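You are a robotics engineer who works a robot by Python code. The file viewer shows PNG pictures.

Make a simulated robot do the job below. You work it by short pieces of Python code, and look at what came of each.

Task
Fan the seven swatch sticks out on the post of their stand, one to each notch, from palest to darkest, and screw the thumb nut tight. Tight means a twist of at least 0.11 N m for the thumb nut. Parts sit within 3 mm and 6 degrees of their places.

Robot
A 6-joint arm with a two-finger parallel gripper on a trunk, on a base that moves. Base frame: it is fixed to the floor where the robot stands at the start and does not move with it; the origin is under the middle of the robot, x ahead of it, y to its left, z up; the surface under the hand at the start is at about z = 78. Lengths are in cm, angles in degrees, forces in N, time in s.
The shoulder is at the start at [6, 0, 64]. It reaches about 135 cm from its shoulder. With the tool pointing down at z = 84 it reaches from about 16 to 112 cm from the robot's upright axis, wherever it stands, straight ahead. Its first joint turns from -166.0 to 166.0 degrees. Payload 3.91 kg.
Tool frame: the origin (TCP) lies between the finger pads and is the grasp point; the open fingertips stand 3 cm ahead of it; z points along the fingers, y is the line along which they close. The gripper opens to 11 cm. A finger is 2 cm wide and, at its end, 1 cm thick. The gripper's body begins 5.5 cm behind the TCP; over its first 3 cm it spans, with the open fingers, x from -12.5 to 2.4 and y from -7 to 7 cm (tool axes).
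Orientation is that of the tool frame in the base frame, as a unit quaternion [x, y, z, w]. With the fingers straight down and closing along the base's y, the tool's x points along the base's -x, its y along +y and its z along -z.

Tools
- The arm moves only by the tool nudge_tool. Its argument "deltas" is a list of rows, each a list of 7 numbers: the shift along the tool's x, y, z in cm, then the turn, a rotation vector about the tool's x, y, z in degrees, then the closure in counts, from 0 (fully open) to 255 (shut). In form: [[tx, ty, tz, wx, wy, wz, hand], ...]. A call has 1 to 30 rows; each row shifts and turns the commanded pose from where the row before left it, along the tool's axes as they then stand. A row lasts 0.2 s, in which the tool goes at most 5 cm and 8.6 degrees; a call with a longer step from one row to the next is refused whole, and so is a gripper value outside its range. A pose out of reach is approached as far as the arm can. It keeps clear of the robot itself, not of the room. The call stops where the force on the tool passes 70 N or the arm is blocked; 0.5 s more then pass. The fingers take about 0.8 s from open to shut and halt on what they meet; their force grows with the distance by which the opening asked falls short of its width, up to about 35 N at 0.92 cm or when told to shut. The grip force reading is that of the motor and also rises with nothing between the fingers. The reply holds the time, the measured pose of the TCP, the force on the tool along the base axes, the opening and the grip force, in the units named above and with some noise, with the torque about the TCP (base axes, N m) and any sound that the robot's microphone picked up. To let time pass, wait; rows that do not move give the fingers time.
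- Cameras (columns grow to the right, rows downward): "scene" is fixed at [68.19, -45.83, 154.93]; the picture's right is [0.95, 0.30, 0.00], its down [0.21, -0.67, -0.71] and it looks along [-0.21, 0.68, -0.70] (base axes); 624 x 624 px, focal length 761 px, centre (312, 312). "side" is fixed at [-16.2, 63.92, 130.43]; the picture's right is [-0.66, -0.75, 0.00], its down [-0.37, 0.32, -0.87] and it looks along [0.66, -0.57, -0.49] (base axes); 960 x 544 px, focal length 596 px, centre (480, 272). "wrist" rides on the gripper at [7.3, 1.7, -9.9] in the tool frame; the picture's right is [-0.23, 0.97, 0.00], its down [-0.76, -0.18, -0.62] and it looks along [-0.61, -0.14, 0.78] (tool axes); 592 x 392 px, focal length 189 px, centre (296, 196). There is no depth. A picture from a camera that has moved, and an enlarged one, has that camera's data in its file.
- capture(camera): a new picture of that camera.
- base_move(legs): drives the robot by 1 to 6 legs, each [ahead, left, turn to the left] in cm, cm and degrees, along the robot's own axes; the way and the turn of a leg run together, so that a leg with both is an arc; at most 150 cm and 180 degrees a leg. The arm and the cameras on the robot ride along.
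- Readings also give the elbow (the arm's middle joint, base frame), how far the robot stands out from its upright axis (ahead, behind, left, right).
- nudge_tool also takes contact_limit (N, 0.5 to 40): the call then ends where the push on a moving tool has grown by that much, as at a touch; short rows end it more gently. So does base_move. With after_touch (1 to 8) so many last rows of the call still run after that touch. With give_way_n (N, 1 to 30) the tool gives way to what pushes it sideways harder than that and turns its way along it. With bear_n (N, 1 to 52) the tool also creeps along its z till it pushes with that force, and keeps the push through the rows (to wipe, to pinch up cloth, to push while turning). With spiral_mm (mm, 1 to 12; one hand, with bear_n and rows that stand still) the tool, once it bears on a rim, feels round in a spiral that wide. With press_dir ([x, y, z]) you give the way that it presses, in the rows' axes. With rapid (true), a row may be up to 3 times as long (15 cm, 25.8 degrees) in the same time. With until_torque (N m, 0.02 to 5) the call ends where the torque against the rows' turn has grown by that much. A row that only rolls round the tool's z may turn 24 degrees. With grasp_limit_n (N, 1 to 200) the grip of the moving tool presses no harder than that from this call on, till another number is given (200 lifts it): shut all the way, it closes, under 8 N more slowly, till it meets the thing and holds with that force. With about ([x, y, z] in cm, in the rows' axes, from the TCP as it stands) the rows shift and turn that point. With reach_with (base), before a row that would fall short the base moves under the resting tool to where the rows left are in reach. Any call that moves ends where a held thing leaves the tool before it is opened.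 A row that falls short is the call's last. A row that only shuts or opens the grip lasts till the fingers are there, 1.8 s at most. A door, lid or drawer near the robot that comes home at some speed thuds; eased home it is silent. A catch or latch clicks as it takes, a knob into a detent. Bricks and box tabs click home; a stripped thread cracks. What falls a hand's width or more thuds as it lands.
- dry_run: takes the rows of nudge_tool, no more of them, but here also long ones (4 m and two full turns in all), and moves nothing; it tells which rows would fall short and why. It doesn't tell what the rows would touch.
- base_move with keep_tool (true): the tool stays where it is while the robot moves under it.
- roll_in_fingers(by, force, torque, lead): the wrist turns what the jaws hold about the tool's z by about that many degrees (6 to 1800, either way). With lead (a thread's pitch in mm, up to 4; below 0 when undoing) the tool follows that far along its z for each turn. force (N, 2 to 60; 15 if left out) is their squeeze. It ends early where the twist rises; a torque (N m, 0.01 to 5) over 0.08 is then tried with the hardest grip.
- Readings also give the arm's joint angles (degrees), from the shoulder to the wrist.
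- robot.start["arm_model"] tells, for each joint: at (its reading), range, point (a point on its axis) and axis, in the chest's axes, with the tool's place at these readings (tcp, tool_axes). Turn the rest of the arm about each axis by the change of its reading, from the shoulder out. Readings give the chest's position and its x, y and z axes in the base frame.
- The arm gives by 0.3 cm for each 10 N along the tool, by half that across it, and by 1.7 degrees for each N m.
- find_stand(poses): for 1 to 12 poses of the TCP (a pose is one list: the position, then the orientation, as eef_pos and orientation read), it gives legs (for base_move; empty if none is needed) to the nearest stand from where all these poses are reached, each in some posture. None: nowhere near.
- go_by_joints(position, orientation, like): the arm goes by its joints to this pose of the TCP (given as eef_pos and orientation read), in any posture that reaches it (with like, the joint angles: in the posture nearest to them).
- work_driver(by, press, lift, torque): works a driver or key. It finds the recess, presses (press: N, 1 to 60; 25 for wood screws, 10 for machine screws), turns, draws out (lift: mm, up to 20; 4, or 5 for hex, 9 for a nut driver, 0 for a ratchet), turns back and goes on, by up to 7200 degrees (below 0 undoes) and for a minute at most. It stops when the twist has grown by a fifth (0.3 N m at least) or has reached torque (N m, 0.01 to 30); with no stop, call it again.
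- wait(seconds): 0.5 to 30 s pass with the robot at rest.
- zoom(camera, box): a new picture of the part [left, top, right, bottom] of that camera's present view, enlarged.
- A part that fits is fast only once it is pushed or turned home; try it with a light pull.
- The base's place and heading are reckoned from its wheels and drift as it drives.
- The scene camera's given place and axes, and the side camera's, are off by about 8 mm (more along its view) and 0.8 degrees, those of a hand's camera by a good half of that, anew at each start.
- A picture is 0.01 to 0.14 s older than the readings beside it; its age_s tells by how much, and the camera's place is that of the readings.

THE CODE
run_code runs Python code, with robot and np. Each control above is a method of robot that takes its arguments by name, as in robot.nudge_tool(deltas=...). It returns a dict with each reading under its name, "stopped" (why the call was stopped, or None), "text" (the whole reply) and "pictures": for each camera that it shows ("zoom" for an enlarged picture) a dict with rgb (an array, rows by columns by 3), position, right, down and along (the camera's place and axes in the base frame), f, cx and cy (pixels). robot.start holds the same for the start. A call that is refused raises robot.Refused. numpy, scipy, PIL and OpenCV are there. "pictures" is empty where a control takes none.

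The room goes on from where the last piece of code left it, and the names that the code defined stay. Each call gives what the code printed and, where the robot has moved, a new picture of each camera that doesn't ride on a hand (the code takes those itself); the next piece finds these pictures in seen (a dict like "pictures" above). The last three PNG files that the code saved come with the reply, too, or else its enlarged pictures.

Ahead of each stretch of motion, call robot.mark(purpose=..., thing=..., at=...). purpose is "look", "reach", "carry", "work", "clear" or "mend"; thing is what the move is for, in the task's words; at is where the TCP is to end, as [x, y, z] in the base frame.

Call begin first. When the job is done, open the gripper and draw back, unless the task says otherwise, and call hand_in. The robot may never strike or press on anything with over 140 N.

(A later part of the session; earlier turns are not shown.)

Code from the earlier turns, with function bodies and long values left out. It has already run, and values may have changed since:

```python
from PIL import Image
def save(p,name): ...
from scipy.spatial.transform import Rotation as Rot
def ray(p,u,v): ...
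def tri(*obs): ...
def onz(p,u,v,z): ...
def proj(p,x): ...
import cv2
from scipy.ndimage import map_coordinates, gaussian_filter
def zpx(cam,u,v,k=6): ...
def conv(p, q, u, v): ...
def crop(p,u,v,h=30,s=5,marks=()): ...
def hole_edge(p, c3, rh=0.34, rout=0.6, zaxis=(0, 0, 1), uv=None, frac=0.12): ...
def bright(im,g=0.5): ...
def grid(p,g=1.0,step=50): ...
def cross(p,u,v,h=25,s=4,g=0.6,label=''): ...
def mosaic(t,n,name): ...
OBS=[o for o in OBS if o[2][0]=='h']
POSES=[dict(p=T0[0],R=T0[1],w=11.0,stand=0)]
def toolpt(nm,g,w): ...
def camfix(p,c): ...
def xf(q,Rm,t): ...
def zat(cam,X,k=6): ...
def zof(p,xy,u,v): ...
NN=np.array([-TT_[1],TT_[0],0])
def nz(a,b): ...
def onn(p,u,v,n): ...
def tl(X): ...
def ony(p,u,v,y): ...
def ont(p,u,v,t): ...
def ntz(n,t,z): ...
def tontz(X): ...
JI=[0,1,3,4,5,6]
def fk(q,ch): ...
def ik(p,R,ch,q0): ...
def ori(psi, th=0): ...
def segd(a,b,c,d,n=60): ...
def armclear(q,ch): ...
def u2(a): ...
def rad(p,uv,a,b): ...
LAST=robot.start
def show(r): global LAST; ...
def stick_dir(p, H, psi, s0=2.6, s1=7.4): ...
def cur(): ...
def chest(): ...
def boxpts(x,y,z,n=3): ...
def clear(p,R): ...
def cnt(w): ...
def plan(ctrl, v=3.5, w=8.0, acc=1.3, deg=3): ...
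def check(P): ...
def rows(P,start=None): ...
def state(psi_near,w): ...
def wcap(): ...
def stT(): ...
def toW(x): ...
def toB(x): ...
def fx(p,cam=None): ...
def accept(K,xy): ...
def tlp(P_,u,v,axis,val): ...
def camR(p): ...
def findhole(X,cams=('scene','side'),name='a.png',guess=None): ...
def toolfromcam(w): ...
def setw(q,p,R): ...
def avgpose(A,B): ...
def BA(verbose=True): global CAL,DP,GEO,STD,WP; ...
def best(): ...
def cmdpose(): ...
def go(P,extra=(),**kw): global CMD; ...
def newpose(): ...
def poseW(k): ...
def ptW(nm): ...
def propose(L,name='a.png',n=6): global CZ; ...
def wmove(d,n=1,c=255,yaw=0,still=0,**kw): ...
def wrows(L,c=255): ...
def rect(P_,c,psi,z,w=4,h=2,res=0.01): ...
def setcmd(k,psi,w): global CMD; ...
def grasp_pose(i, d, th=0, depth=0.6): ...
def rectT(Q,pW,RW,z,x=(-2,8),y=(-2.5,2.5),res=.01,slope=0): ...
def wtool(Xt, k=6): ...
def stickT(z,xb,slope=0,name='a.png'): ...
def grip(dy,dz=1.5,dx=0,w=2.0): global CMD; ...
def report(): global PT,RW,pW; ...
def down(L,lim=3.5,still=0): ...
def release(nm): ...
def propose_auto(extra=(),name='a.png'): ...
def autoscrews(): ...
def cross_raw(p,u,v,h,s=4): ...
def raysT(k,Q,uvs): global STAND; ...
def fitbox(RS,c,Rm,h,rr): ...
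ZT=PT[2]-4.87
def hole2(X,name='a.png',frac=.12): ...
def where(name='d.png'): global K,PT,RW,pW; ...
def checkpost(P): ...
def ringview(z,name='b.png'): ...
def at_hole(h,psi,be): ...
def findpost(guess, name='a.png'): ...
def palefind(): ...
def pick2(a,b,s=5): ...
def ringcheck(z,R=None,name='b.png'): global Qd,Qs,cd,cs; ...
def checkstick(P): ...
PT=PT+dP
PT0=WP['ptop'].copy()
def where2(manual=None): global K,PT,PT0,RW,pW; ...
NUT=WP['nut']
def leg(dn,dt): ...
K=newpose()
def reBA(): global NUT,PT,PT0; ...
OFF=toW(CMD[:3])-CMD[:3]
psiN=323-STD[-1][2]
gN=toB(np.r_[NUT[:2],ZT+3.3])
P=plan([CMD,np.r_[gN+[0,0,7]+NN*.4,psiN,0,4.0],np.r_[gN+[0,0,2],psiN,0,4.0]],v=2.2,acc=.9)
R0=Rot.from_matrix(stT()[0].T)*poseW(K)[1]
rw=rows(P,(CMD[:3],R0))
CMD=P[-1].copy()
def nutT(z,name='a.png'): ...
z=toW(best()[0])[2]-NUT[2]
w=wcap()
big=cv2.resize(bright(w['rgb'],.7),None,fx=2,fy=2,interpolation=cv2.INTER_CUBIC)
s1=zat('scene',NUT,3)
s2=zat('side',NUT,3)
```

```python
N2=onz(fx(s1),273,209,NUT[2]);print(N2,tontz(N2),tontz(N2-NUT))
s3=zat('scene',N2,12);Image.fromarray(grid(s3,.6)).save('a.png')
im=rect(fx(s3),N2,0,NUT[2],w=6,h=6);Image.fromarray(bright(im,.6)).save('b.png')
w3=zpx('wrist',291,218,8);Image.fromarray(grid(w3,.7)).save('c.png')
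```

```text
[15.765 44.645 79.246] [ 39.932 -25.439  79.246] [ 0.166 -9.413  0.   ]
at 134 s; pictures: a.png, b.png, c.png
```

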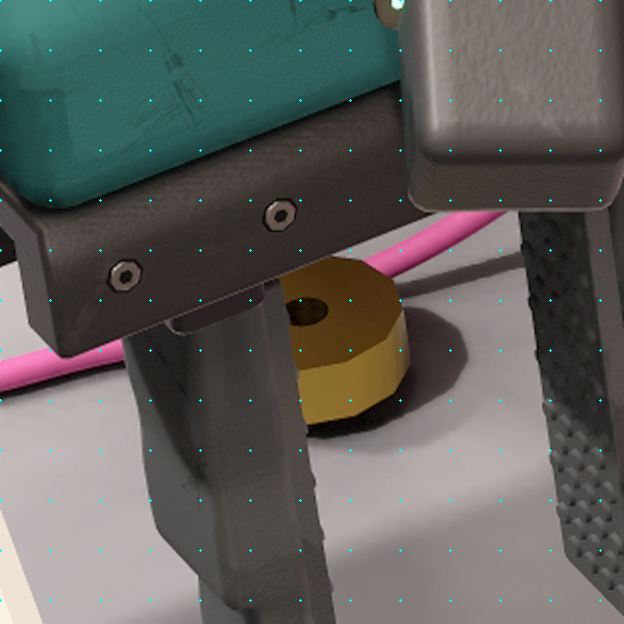

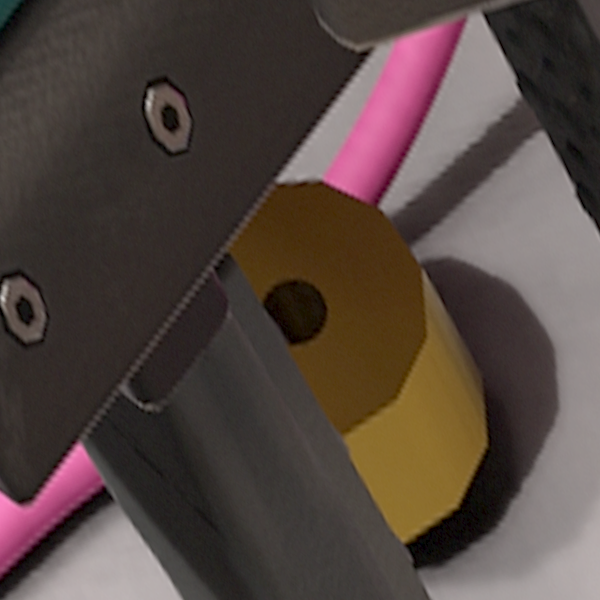

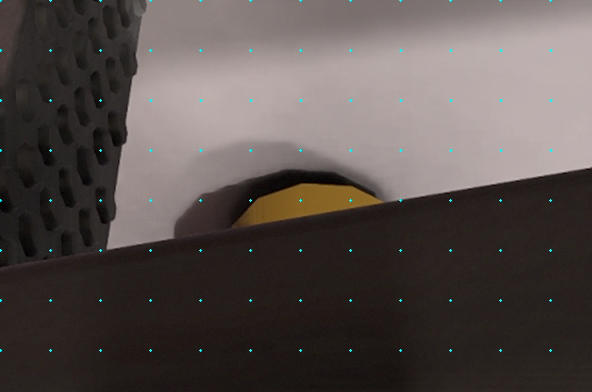

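```python
N2=N2+[-.05,-.12,0];S3=fx(s3)
cab=np.array([onz(S3,0,377,ZT+.2),onz(S3,120,351,ZT+.22),onz(S3,385,266,ZT+.55),onz(S3,480,214,ZT+1.0)])-N2
for psi in(334,304): print(psi,ori(psi).inv().apply(cab)[:,:2].round(1).tolist(),{k:round(float(v),1) for k,v in clear(np.r_[N2[:2],ZT+3.3],ori(psi)).items() if v<10})
print('black box',[tontz(onz(fx(s1),*uv,ZT)) for uv in((490,208),(441,150))])
psiN=334-STD[-1][2];gN=toB(np.r_[N2[:2],ZT+3.3])
P=plan([CMD,np.r_[(CMD[:2]+gN[:2])/2,gN[2]+3,(CMD[3]+psiN)/2,0,3.8],np.r_[gN+[0,0,1.8],psiN,0,3.6]],v=2.5,acc=1.0);check(P)
robot.mark(purpose='reach',thing='thumb nut',at=list(gN));r=go(P)
z=toW(best()[0])[2]-NUT[2];X=nutT(z)
```

```text
334 [[-3.0, 3.1], [-2.3, 1.6], [-0.7, -1.9], [-0.2, -3.3]] {'pink': 8.1, 'pot': 9.6, 'ring': 9.7, 'table': 7.0, 'card': 3.5}
304 [[-1.1, 4.2], [-1.2, 2.5], [-1.6, -1.3], [-1.8, -2.7]] {'pink': 6.8, 'pot': 8.2, 'ring': 9.5, 'table': 7.0, 'card': 2.5}
black box [array([ 51.505, -22.755,  78.083]), array([ 50.54 , -29.084,  78.083])]
6 rows; clear {'pot': 6.8, 'card': -0.0, 'forearm': 1.9} J [  11.   23.   74.   -0.   72. -164.] [  14.   30.   84.   -0.   76. -158.]
{'stopped': None, 't': 136.0, 'eef_pos': [15.91, 44.17, 83.2], 'orientation': [0.975, -0.223, 0.002, -0.001], 'force': [-0.2, -0.3, -0.7], 'torque': [0.01, -0.02, 0.0], 'gripper_width': 3.69, 'grip_force': 0.1, 'joint angles': [10.6, 23.4, 0.0, 84.5, 0.1, 71.6, -164.1]}
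["joints allow a turn about the tool's z of: [330.0, 0.0]"]
cmd [ 15.755  44.143  83.183 334.16    0.      3.6  ] meas-cmd [0.155 0.027 0.017]
nut in tool [-0.181  0.044  3.919] 0.32795184637824754
at 136 s; pictures: scene, side, a.png
```

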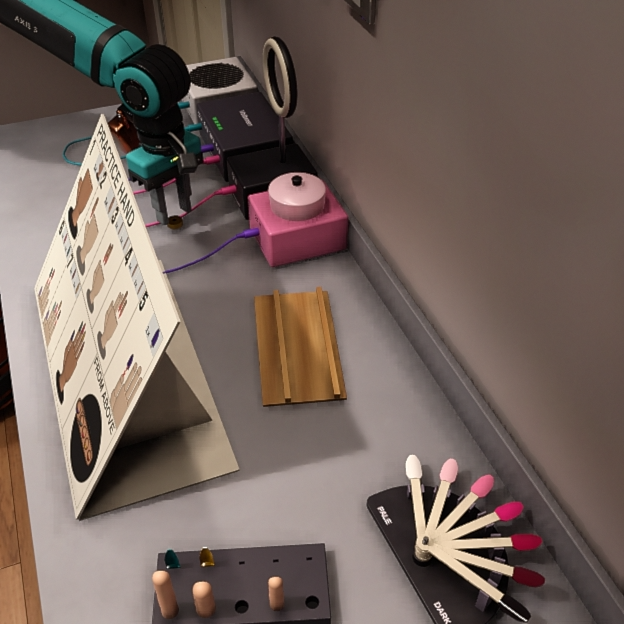

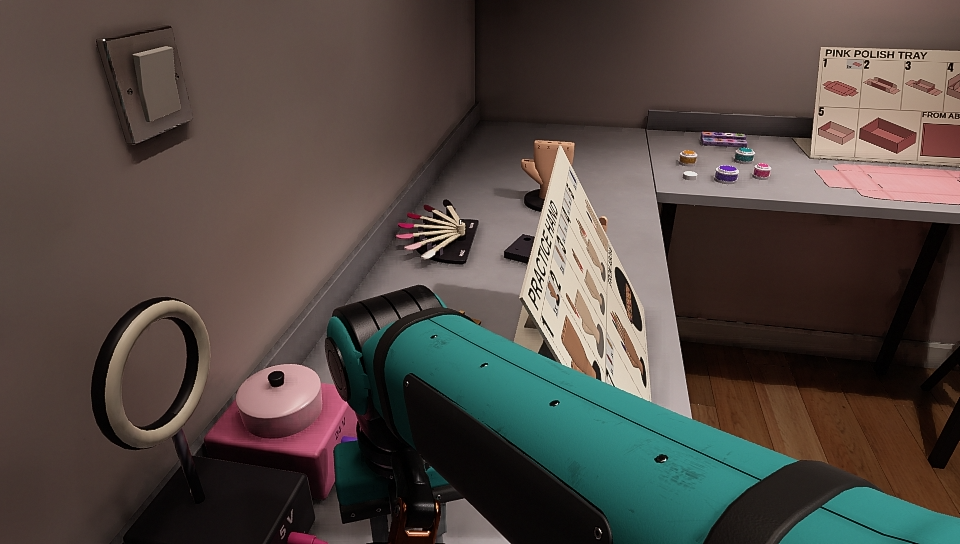

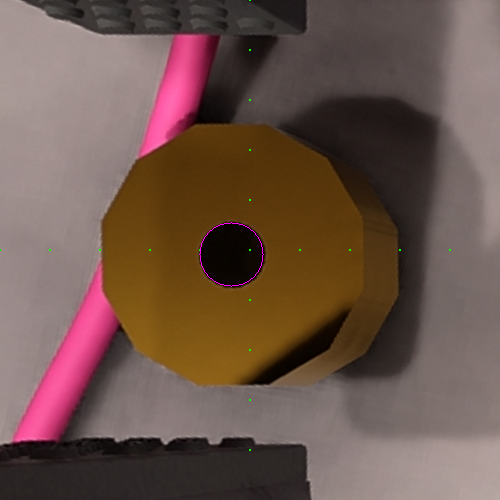

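```python
e=CMD[:3]+ori(CMD[3]).apply([-.1,.04,.75])
P=plan([CMD,np.r_[e,CMD[3]-30,0,3.6]],v=2,acc=1.2);check(P);r=go(P,extra=[[0,0,0,0,0,0,cnt(3.6)]])
z=toW(best()[0])[2]-NUT[2];X=nutT(z)
```

```text
6 rows; clear {'card': 2.6} J [  11.   24.   84.   -0.   71. -161.] [  11.   24.   85.   -0.   72. -134.]
{'stopped': None, 't': 137.7, 'eef_pos': [15.68, 44.23, 82.46], 'orientation': [0.884, -0.467, -0.001, 0.001], 'force': [-0.4, -0.3, 0.2], 'torque': [0.0, -0.01, -0.04], 'gripper_width': 3.69, 'grip_force': 0.1, 'joint angles': [10.6, 23.4, 0.0, 85.2, 0.0, 71.2, -134.3]}
["joints allow a turn about the tool's z of: [300.0, -30.0]"]
cmd [ 15.648  44.15   82.433 304.16    0.      3.6  ] meas-cmd [0.032 0.08  0.027]
nut in tool [ 0.092 -0.005  3.268] 0.33494643342046004
at 138 s; pictures: scene, side, a.png
```

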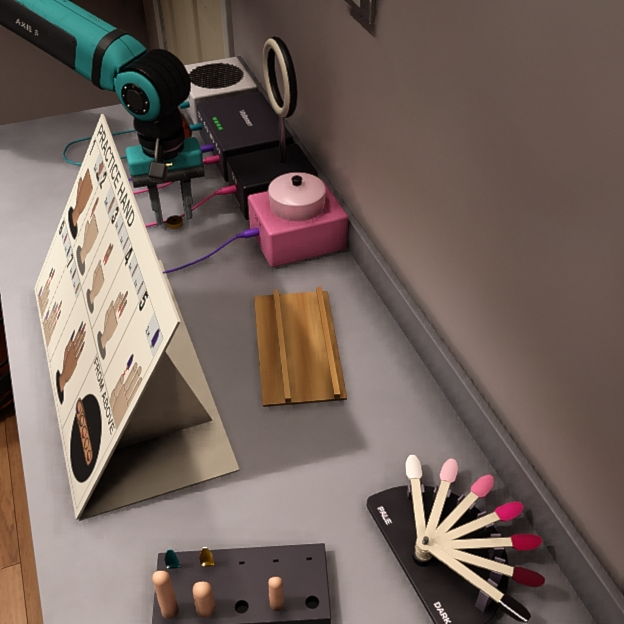

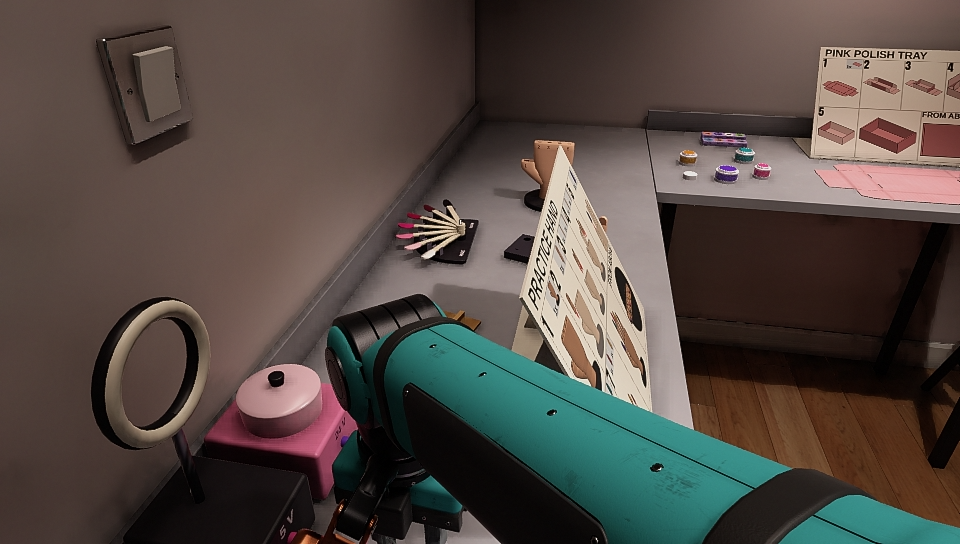

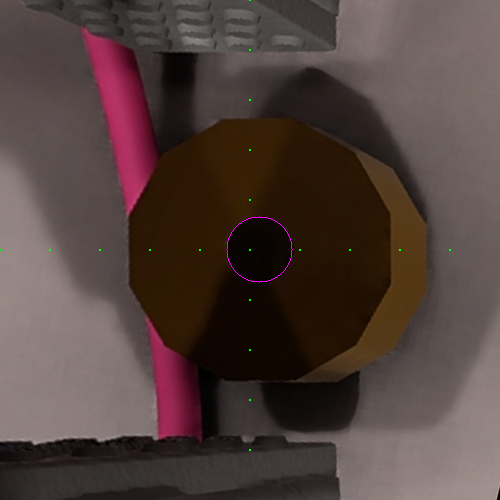

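```python
grip(0,1.06,dx=.08,w=3.6)
z=toW(best()[0])[2]-NUT[2];X=nutT(z)
```

```text
{'stopped': None, 't': 139.0, 'eef_pos': [15.69, 44.27, 81.47], 'orientation': [0.884, -0.467, -0.001, 0.001], 'force': [0.3, 0.3, 0.1], 'torque': [0.02, -0.05, 0.0], 'gripper_width': 2.51, 'grip_force': 35.1, 'joint angles': [10.6, 23.8, 0.0, 85.7, 0.1, 70.3, -134.4]}
['mean force: [0.24, -0.12, 0.31]', "joints allow a turn about the tool's z of: [300.0, -30.0]"]
meas-cmd [0.028 0.157 0.059]
nut in tool [-0.035 -0.004  2.186] 0.3489265144205607
at 139 s; pictures: scene, side, a.png
```

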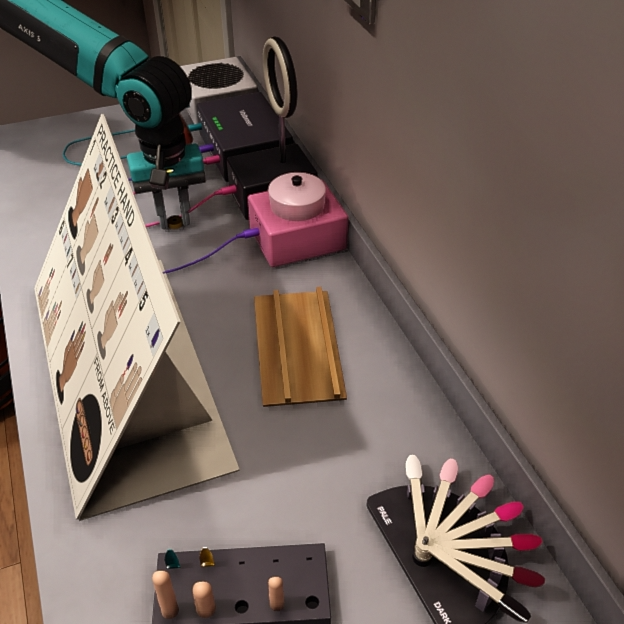

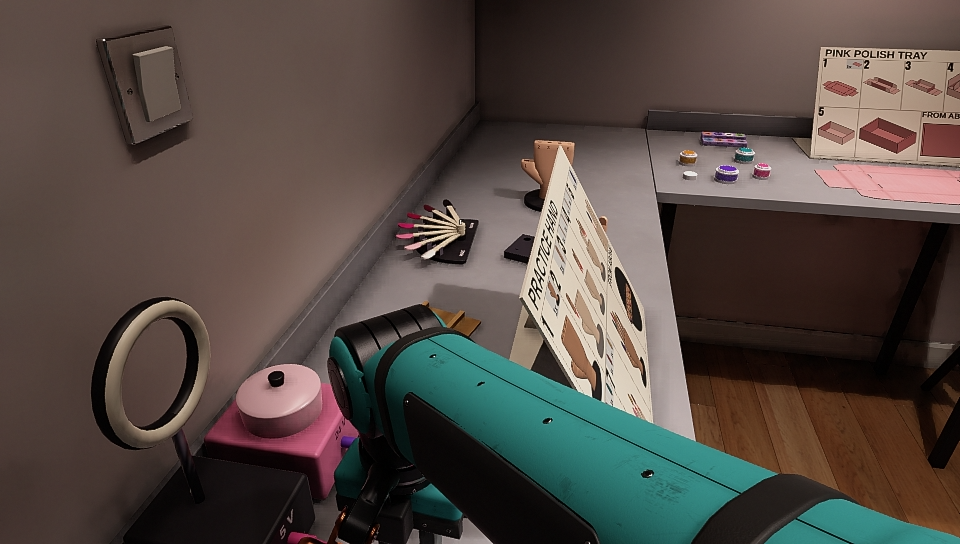

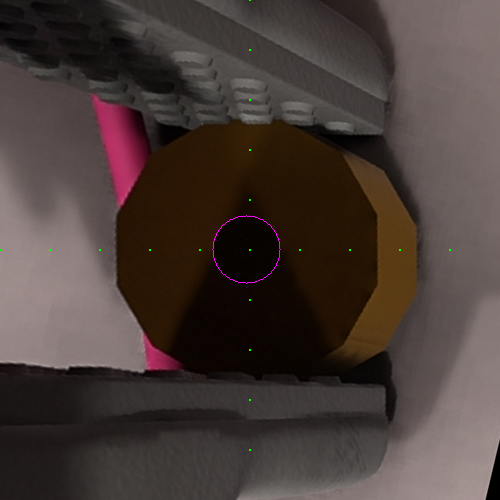

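```python
NT=np.array([-.035,0,2.19])
up=toB(ntz(46.5,-25,95))
P=plan([CMD,CMD+[0,0,7,4,0,0],np.r_[up,322,0,0]]);m_=check(P)
q=ik(up,ori(322),chest(),np.array(LAST['joint angles'])[JI]);tp=tontz(PT);dn_,dt_=tp[0]-46.5,tp[1]+25;mm=[]
for dn,dt in[(0,t) for t in(0,10,20,30,40,50)]+[(dn_*s,50+(dt_-50)*s) for s in(.5,1)]:
    d=ntz(dn,dt,0);o=clear(toW(up+d),ori(322));ac=armclear(q,(chest()[0]+d,chest()[1]));mm+=[min(o.values()),ac[1]-5];print(dn,dt,np.round(ac,1),min(o,key=o.get),round(min(o.values()),1))
ch=(chest()[0]+d,chest()[1]);q=ik(np.r_[PT[:2],85.3],ori(322),ch,q);print(q,armclear(q,ch))
if m_>1.5 and min(mm)>2 and armclear(q,ch)[1]>7:
    robot.mark(purpose='carry',thing='thumb nut',at=[PT[0],PT[1],86.0])
    r=go(P);X=nutT(2.19)
    if LAST['gripper_width']>2.3:
        r=show(robot.base_move(legs=[leg(0,50),leg(dn_,dt_-50)]));print(r['robot x, y, heading'],tontz(cur()[0]),tontz(chest()[0]))
        STAND=3;K=newpose();X=nutT(2.19)
        p,R=cur();s1=zat('scene',toW(p+[0,0,5]),4);s2=zat('side',toW(p+[0,0,3]),6)
        Image.fromarray(grid(s1,.6)).save('b.png');Image.fromarray(grid(s2,.6)).save('c.png')
        print([proj(fx(s1),ptW('sP'+n)) for n in('Pa','Pb','Mb','Ma')],[proj(fx(s2),ptW('sM'+n)) for n in('Pa','Pb','Mb','Ma')])
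```

```text
7 rows; clear {'ring': 3.1, 'card': 2.7} J [   7.   23.   66.   -0.   71. -149.] [  11.   27.   85.   -0.   86. -135.]
0 0 [18.4 17.2] ring 3.1
0 10 [18.4 14.6] ring 4.3
0 20 [18.4 12.3] ring 6.5
0 30 [18.4 12.3] card 8.1
0 40 [18.4 12.3] card 8.1
0 50 [18.4 12.3] card 8.1
2.0591695729354775 59.072169728788566 [16.5 12.5] wall 11.1
4.118339145870955 68.14433945757713 [14.7 12.7] wall 9.1
[   7.219   27.965   75.314   -0.051   76.527 -148.498] (np.float64(14.424931995356273), np.float64(7.497433926820746))
{'stopped': None, 't': 140.9, 'eef_pos': [21.31, 48.17, 95.07], 'orientation': [0.945, -0.327, 0.0, 0.0], 'force': [-0.2, 0.2, -0.7], 'torque': [0.0, 0.02, 0.0], 'gripper_width': 2.51, 'grip_force': 35.3, 'joint angles': [7.4, 27.1, 0.0, 66.3, 0.1, 86.3, -148.6]}
["joints allow a turn about the tool's z of: [320.0, -20.0]"]
cmd [ 21.237  47.98   95.    322.      0.      0.   ] meas-cmd [0.073 0.19  0.07 ]
nut in tool [-0.034  0.003  2.19 ] 0.3376535767640906
{'stopped': None, 't': 145.3, 'eef_pos': [65.89, -1.49, 95.0], 'orientation': [0.946, -0.326, 0.0, -0.001], 'force': [-1.0, -0.5, -0.2], 'torque': [-0.02, 0.0, 0.03], 'gripper_width': 2.51, 'grip_force': 34.6, 'joint angles': [7.4, 27.0, 0.0, 66.3, 0.1, 86.3, -148.5]}
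[-26.31, 8.24, 0.7] [50.967 41.786 95.   ] [-10.422 -18.825  63.97 ]
nut in tool [-0.014 -0.029  2.19 ] 0.346036130606589
[array([230.357, 442.997]), array([303.883, 397.456]), array([475.206, 291.34 ]), array([542.533, 249.638])] [array([637.428, 177.364]), array([565.532, 178.176]), array([389.91 , 180.158]), array([317.599, 180.975])]
at 145 s; pictures: scene, side, a.png, b.png, c.png
```

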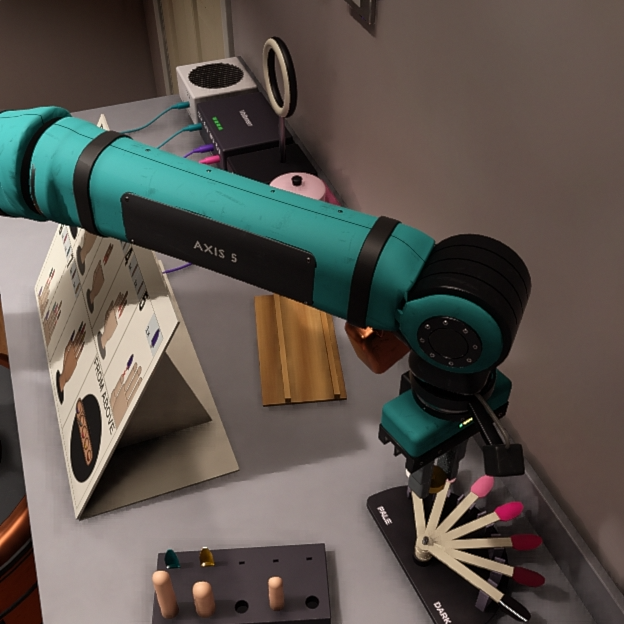

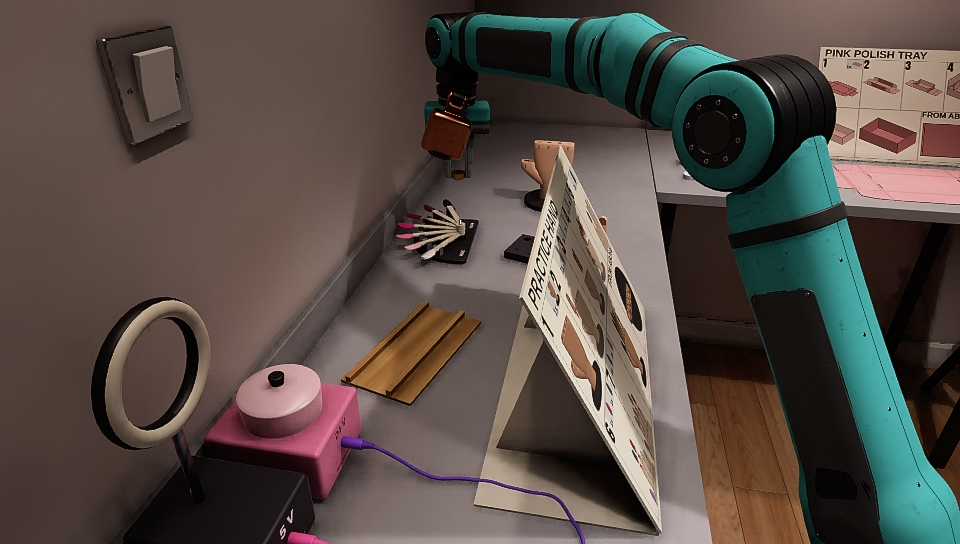

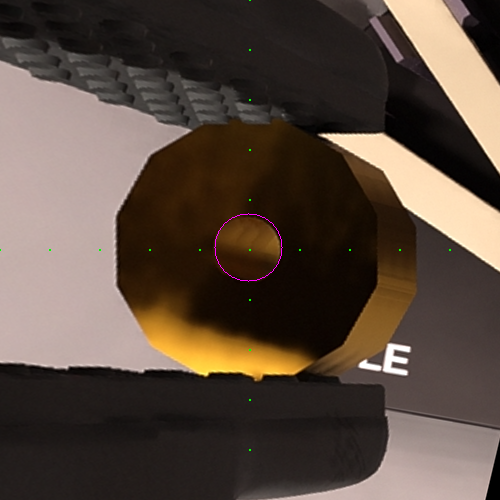

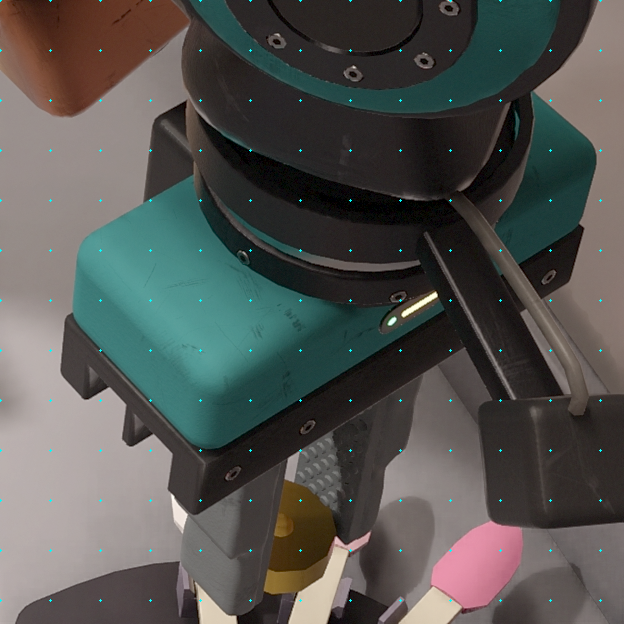

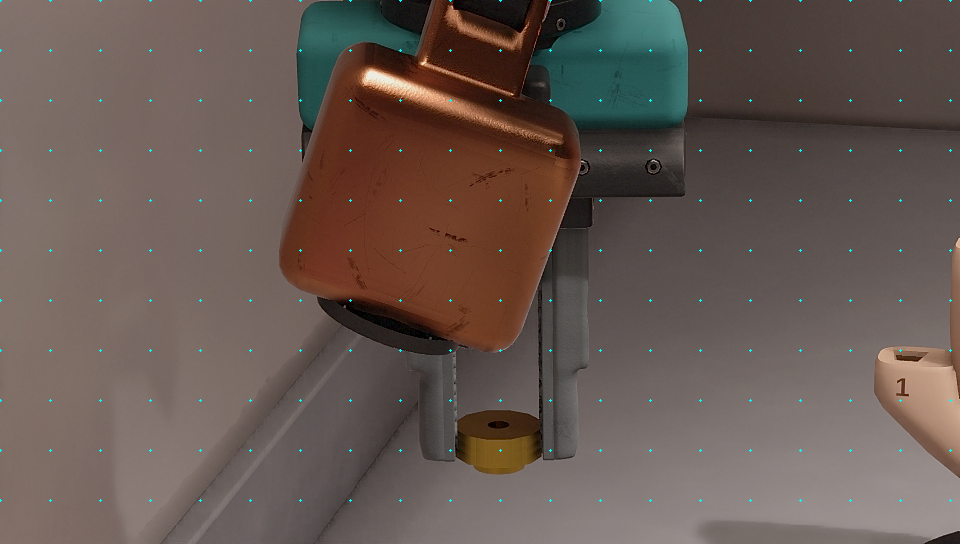

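```python
for cam,q,nm,uv in(('scene',s1,'sPPa',(233.5,474)),('scene',s1,'sPPb',(308,427.5)),('scene',s1,'sPMa',(549,277)),('side',s2,'sMPa',(653.5,167)),('side',s2,'sMPb',(582,168))): OBS.append((cam,q,nm,np.array(uv,float),K))
reBA();setcmd(K,322,0);OFF=toW(CMD[:3])-CMD[:3];print(OFF)
ringcheck(-.89,name='c.png')
pW,RW=poseW(K);print(proj(fx(s2),pW+RW.apply(NT)))
tg=toB(PT+[0,0,1.6])-ori(322).apply(NT)
P=plan([CMD,np.r_[tg+[0,0,3.5],322,0,0],np.r_[tg,322,0,0]],v=2.2,acc=.8)
if check(P)>2:
    rw=rows(P,(CMD[:3],Rot.from_matrix(stT()[0].T)*RW))+[[0,0,0,0,0,0,255]]
    r=show(robot.nudge_tool(deltas=rw));CMD=P[-1].copy()
    HT=NT;where2()
```

```text
[ 0.053 -0.315 -0.217] [ 0.    -0.001  0.084 -0.     0.009  0.001] [66.44  -2.76  82.946] [21.44  37.133 79.244]
CMD [ 65.883  -1.469  95.048 321.988  -0.05    0.   ]
[ 0.047 -0.564  0.   ]
[498.627 425.388]
7 rows; clear {'forearm': 4.1} J [   7.   27.   67.   -0.   78. -149.] [   8.   28.   73.   -0.   86. -149.]
{'stopped': None, 't': 147.1, 'eef_pos': [66.45, -2.08, 86.72], 'orientation': [0.946, -0.326, 0.0, -0.001], 'force': [0.4, -0.7, 0.1], 'torque': [0.01, -0.01, -0.02], 'gripper_width': 2.51, 'grip_force': 34.9, 'joint angles': [7.8, 28.2, 0.0, 73.2, 0.1, 78.3, -149.0]}
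["joints allow a turn about the tool's z of: [320.0, -20.0]"]
{}
true-cmd [ 0.015  0.129 -0.013] top [0.019 0.134 1.587] bottom [0.019 0.135 1.277]
at 147 s; pictures: scene, side, c.png, a.png, b.png
```

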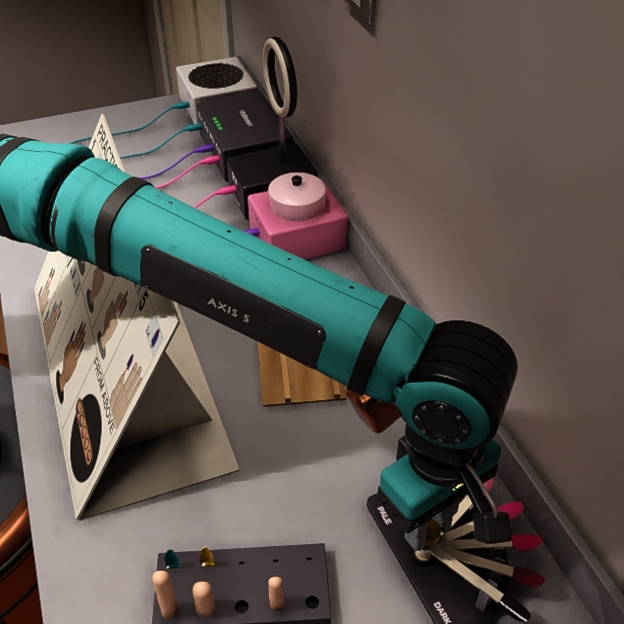

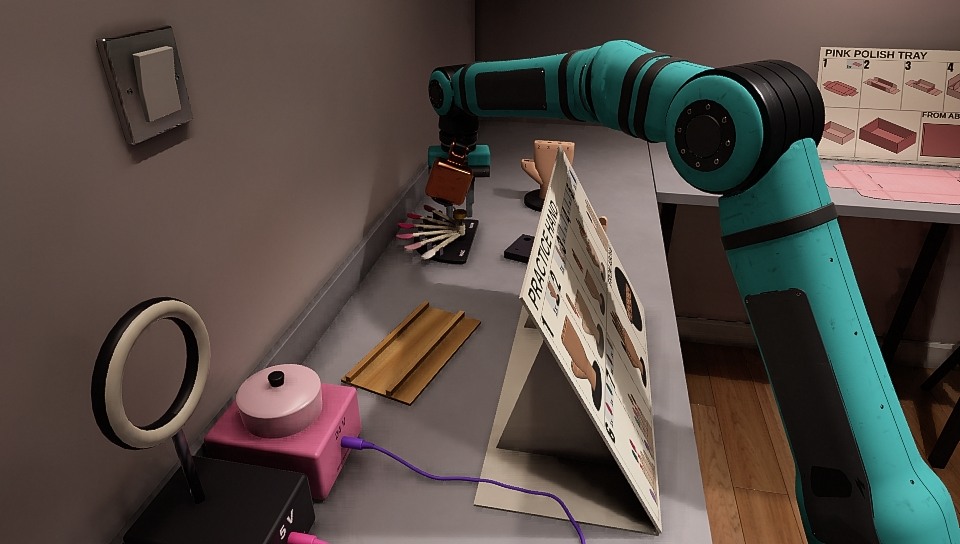

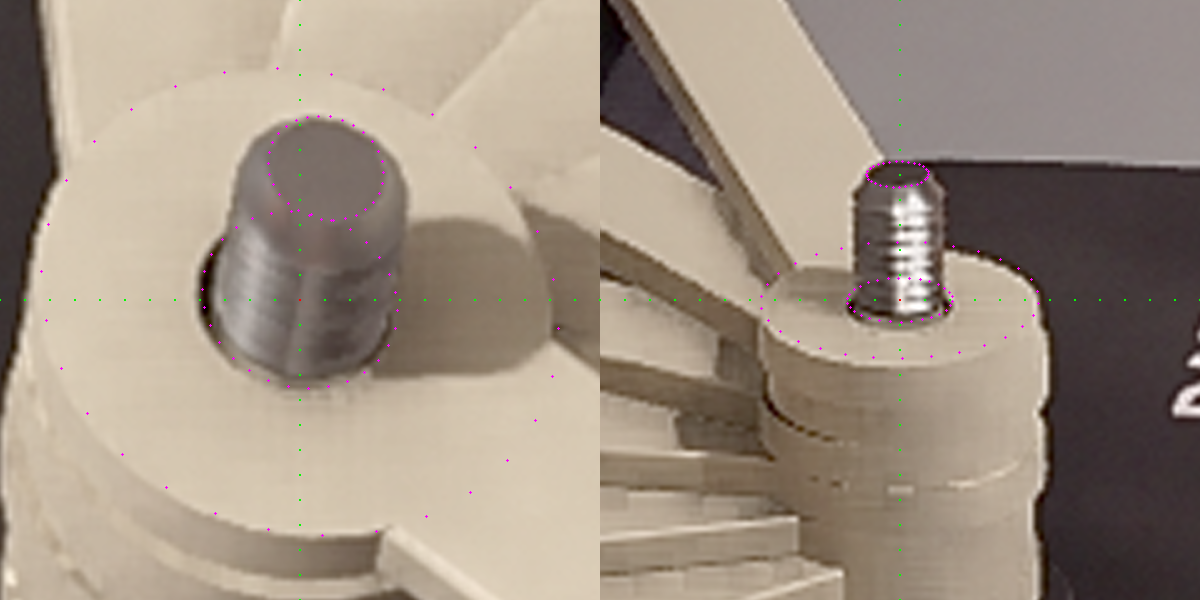

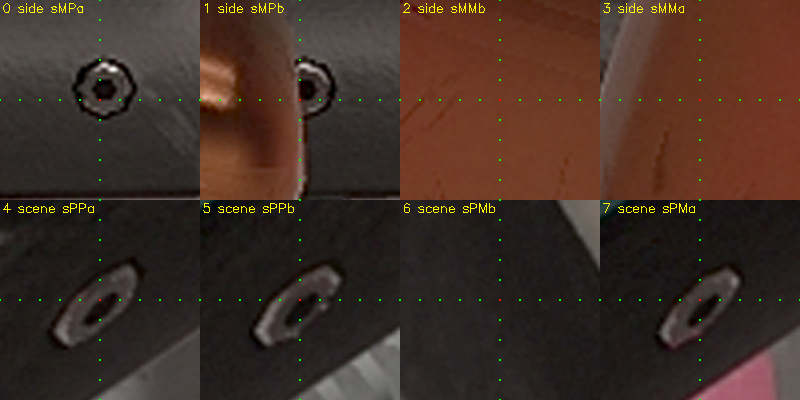

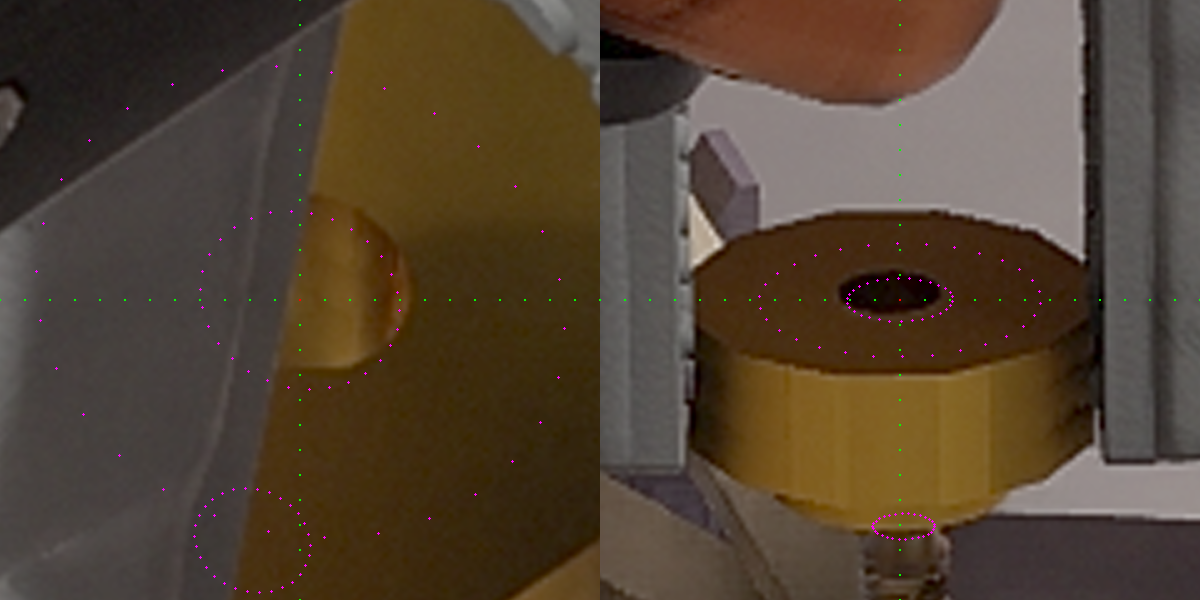

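```python
H,e=pick2((315,282.5),(889,292));o=H-PT;print(o,e)
r=down([[-.8*o[0],-.8*o[1],-.15],[0,0,-.2],[0,0,-.2],[0,0,-.15],[0,0,-.15],[0,0,-.15],[0,0,-.15]],lim=4)
ringcheck(.8)
```

```text
[0.041 0.053 1.646] [0.004 0.004]
{'stopped': "stopped in row 6: the force on the tool changed by as much as was asked; the commanded pose now lies on the row's line, as far along as the tool got", 't': 148.9, 'eef_pos': [66.48, -2.11, 85.9], 'orientation': [0.946, -0.326, 0.0, -0.001], 'force': [0.4, -0.4, -1.7], 'torque': [-0.03, 0.0, 0.0], 'gripper_width': 2.51, 'grip_force': 34.5, 'joint angles': [7.9, 28.3, 0.0, 73.9, 0.1, 77.5, -149.0]}
["joints allow a turn about the tool's z of: [320.0, -20.0]", "stopped in row 6: the force on the tool changed by as much as was asked; the commanded pose now lies on the row's line, as far along as the tool got"]
at 149 s; pictures: scene, side, a.png, b.png
```

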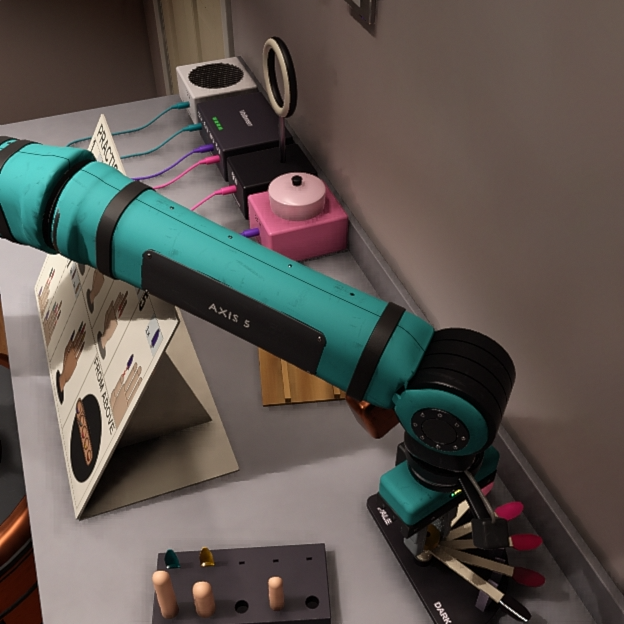

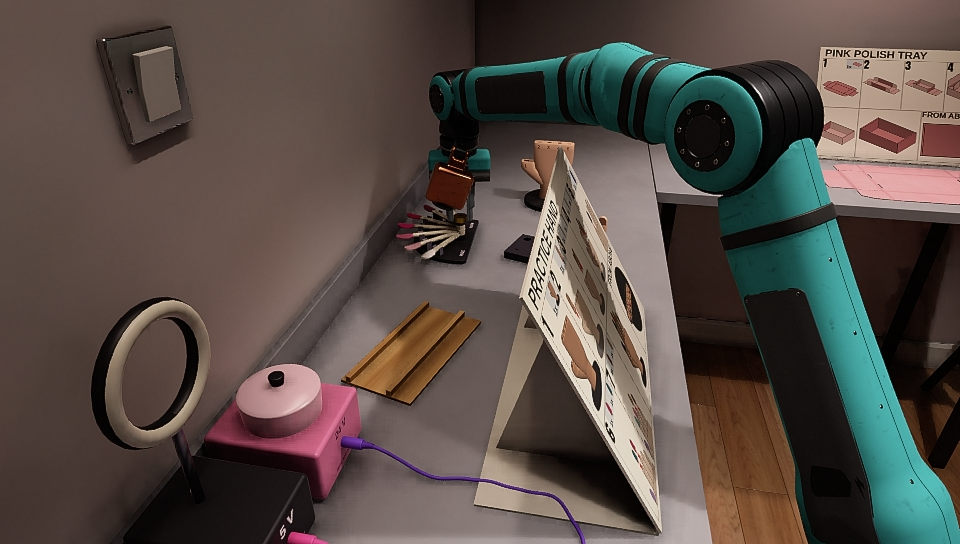

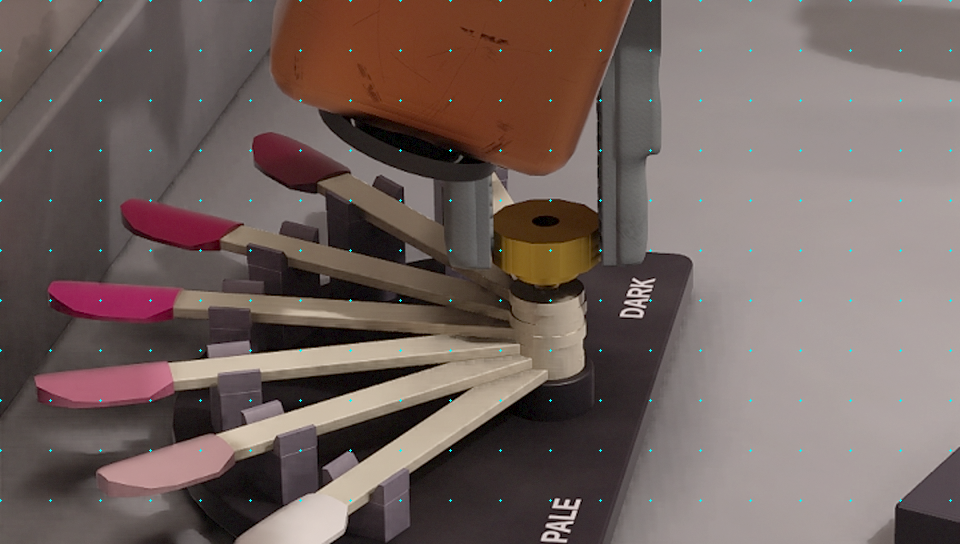

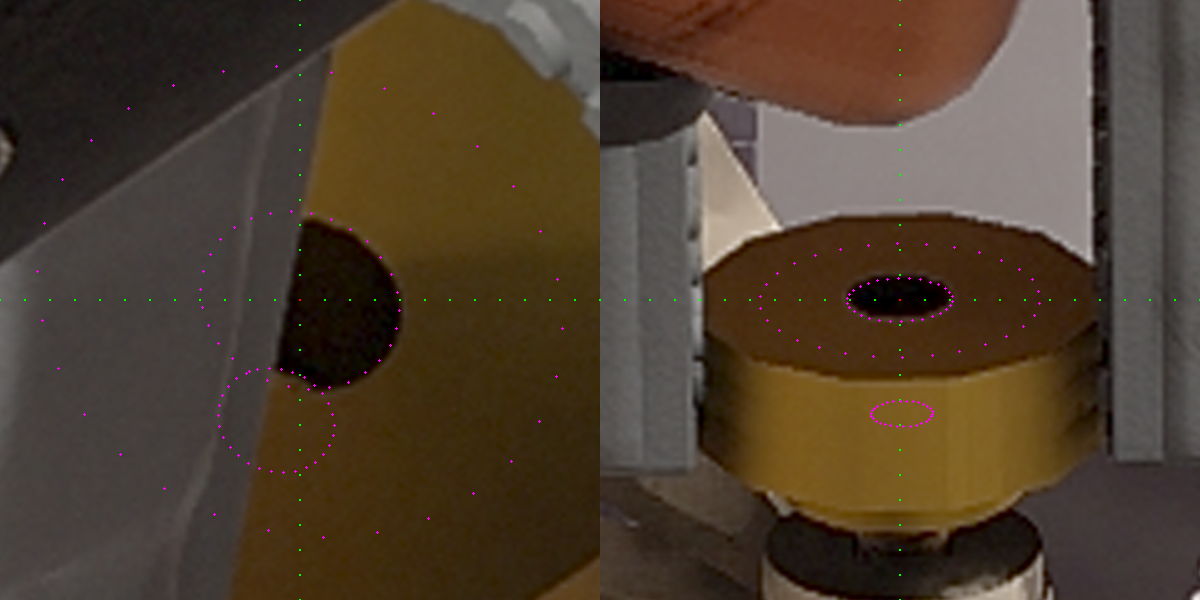

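```python
CMD[2]=best()[0][2];print(CMD)
print(min(min(clear(toW(CMD[:3]-[0,0,.6]),ori(a)).values()) for a in range(0,360,5)))
robot.mark(purpose='work',thing='thumb nut',at=[CMD[0],CMD[1],85.3])
turn=[8,16]+[21]*12+[16,8];print(sum(turn))
r=show(robot.nudge_tool(deltas=[[0,0,0,0,0,a,255] for a in turn],bear_n=3,until_torque=0.1))
ringcheck(.7);X=nutT(2.19)
```

```text
[ 66.39   -2.259  85.977 322.      0.      0.   ]
1.4331085729415491
300
{'stopped': None, 't': 153.4, 'eef_pos': [66.48, -2.13, 85.84], 'orientation': [0.981, 0.192, 0.002, 0.001], 'force': [0.0, 2.9, 2.8], 'torque': [0.0, 0.0, 0.02], 'gripper_width': 2.51, 'grip_force': 35.2, 'joint angles': [7.8, 28.3, 0.0, 74.0, 0.0, 77.2, 151.0]}
["joints allow a turn about the tool's z of: [20.0, -320.0]"]
nut in tool [-0.093  0.012  2.19 ] 0.3712496142305856
at 153 s; pictures: scene, side, b.png, a.png
```

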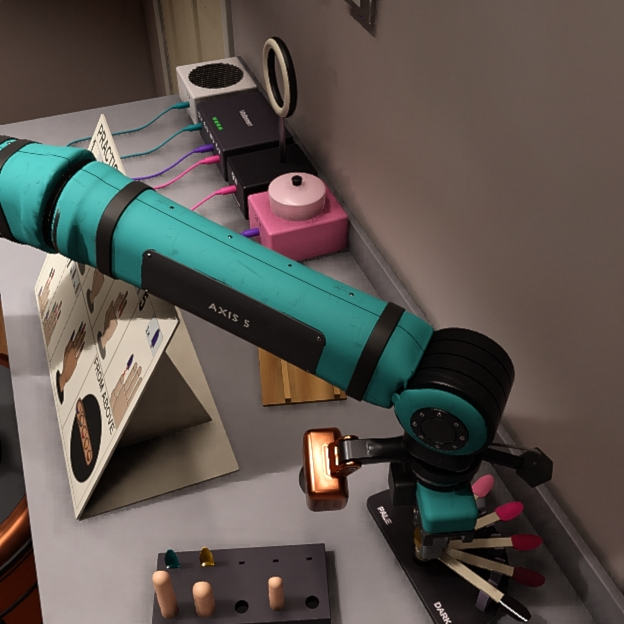

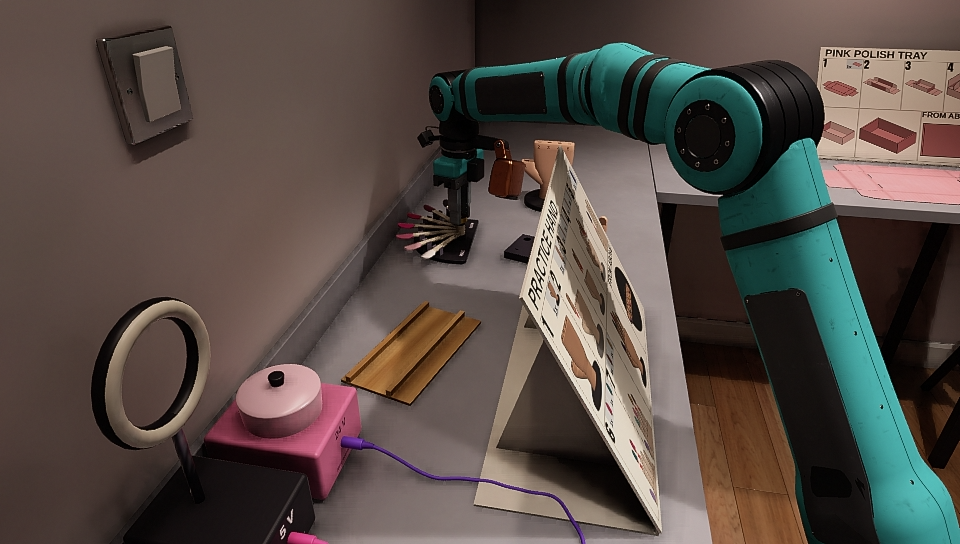

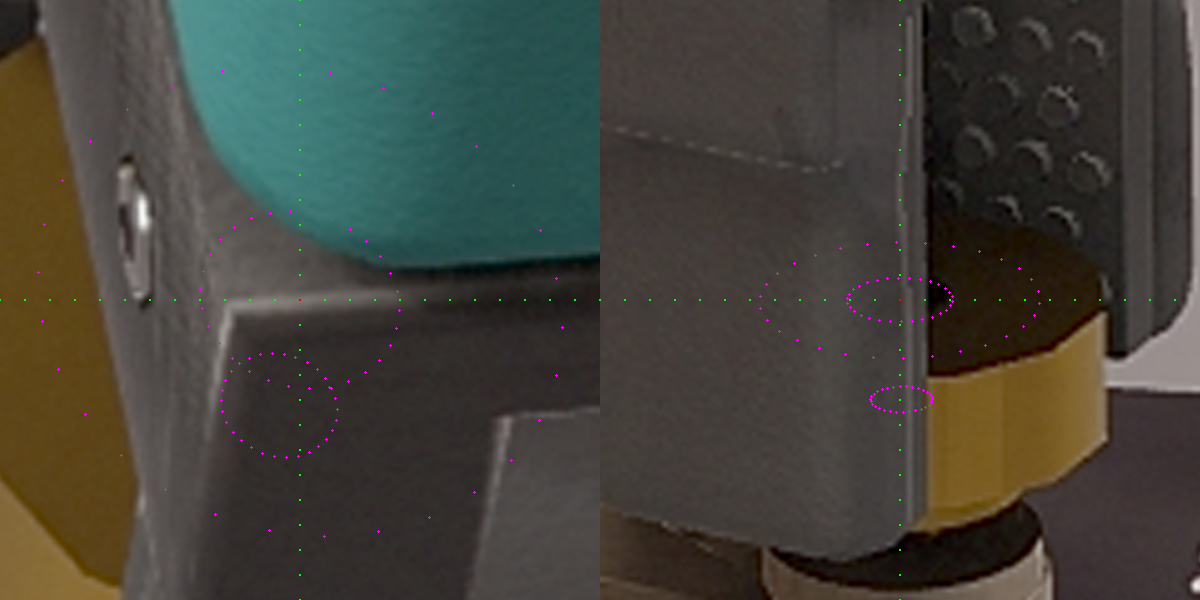

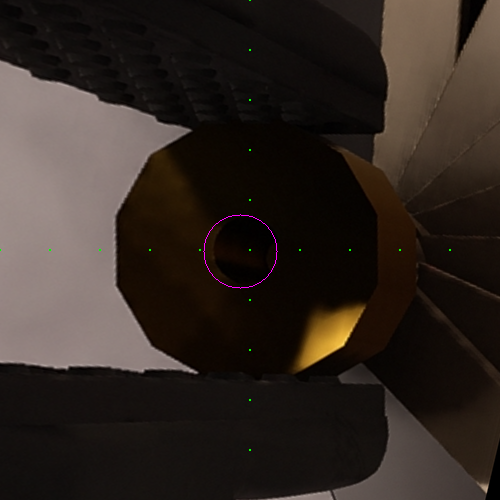

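```python
def nutheight():
    X=PT+[0,0,NH[-1]];q=zat('side',X);Q=fx(q);im=np.asarray(q['rgb']).astype(float)
    zs=np.arange(-.25,.25,.005);sc=[]
    for dz in zs:   # far edge of the top face against the counter
        v=0
        for y in np.linspace(-.25,.25,7):
            a=proj(Q,X+u2(322)*1.305+u2(52)*y+[0,0,dz]);b=[map_coordinates(im[...,2],[[a[1]-.5+s],[a[0]-.5]],order=1)[0] for s in(-1,1)];v+=b[0]-b[1]
        sc.append(v)
    return NH[-1]+zs[np.argmax(sc)]
NH=[.71];co=cnt(3.5)
def back(d=(0,0,0),tot=300):
    n=int(np.ceil(tot/24))+1;st=np.r_[.5,np.ones(n-2),.5];st=st/st.sum()*tot;v=cur()[1].inv().apply(d)
    r=show(robot.nudge_tool(deltas=[[0,0,0,0,0,0,co]]+([[*map(float,v),0,0,0,co]] if np.any(d) else [])+[[0,0,0,0,0,-float(a),co] for a in st]))
    NH.append(nutheight());print('nut top',np.round(NH,3));return r
back();ringcheck(NH[-1]);z=toW(best()[0])[2]-PT[2]-NH[-1];X=nutT(z)
```

```text
{'stopped': None, 't': 157.7, 'eef_pos': [66.49, -2.36, 85.81], 'orientation': [0.945, -0.327, 0.002, 0.0], 'force': [-0.1, -0.4, -1.3], 'torque': [-0.01, 0.02, -0.03], 'gripper_width': 3.53, 'grip_force': 0.0, 'joint angles': [7.9, 28.3, 0.0, 74.1, 0.0, 77.2, -148.9]}
["joints allow a turn about the tool's z of: [320.0, -20.0]"]
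nut top [0.71 0.73]
nut in tool [ 0.054 -0.035  2.055] 0.4026547956203739
at 158 s; pictures: scene, side, b.png, a.png
```

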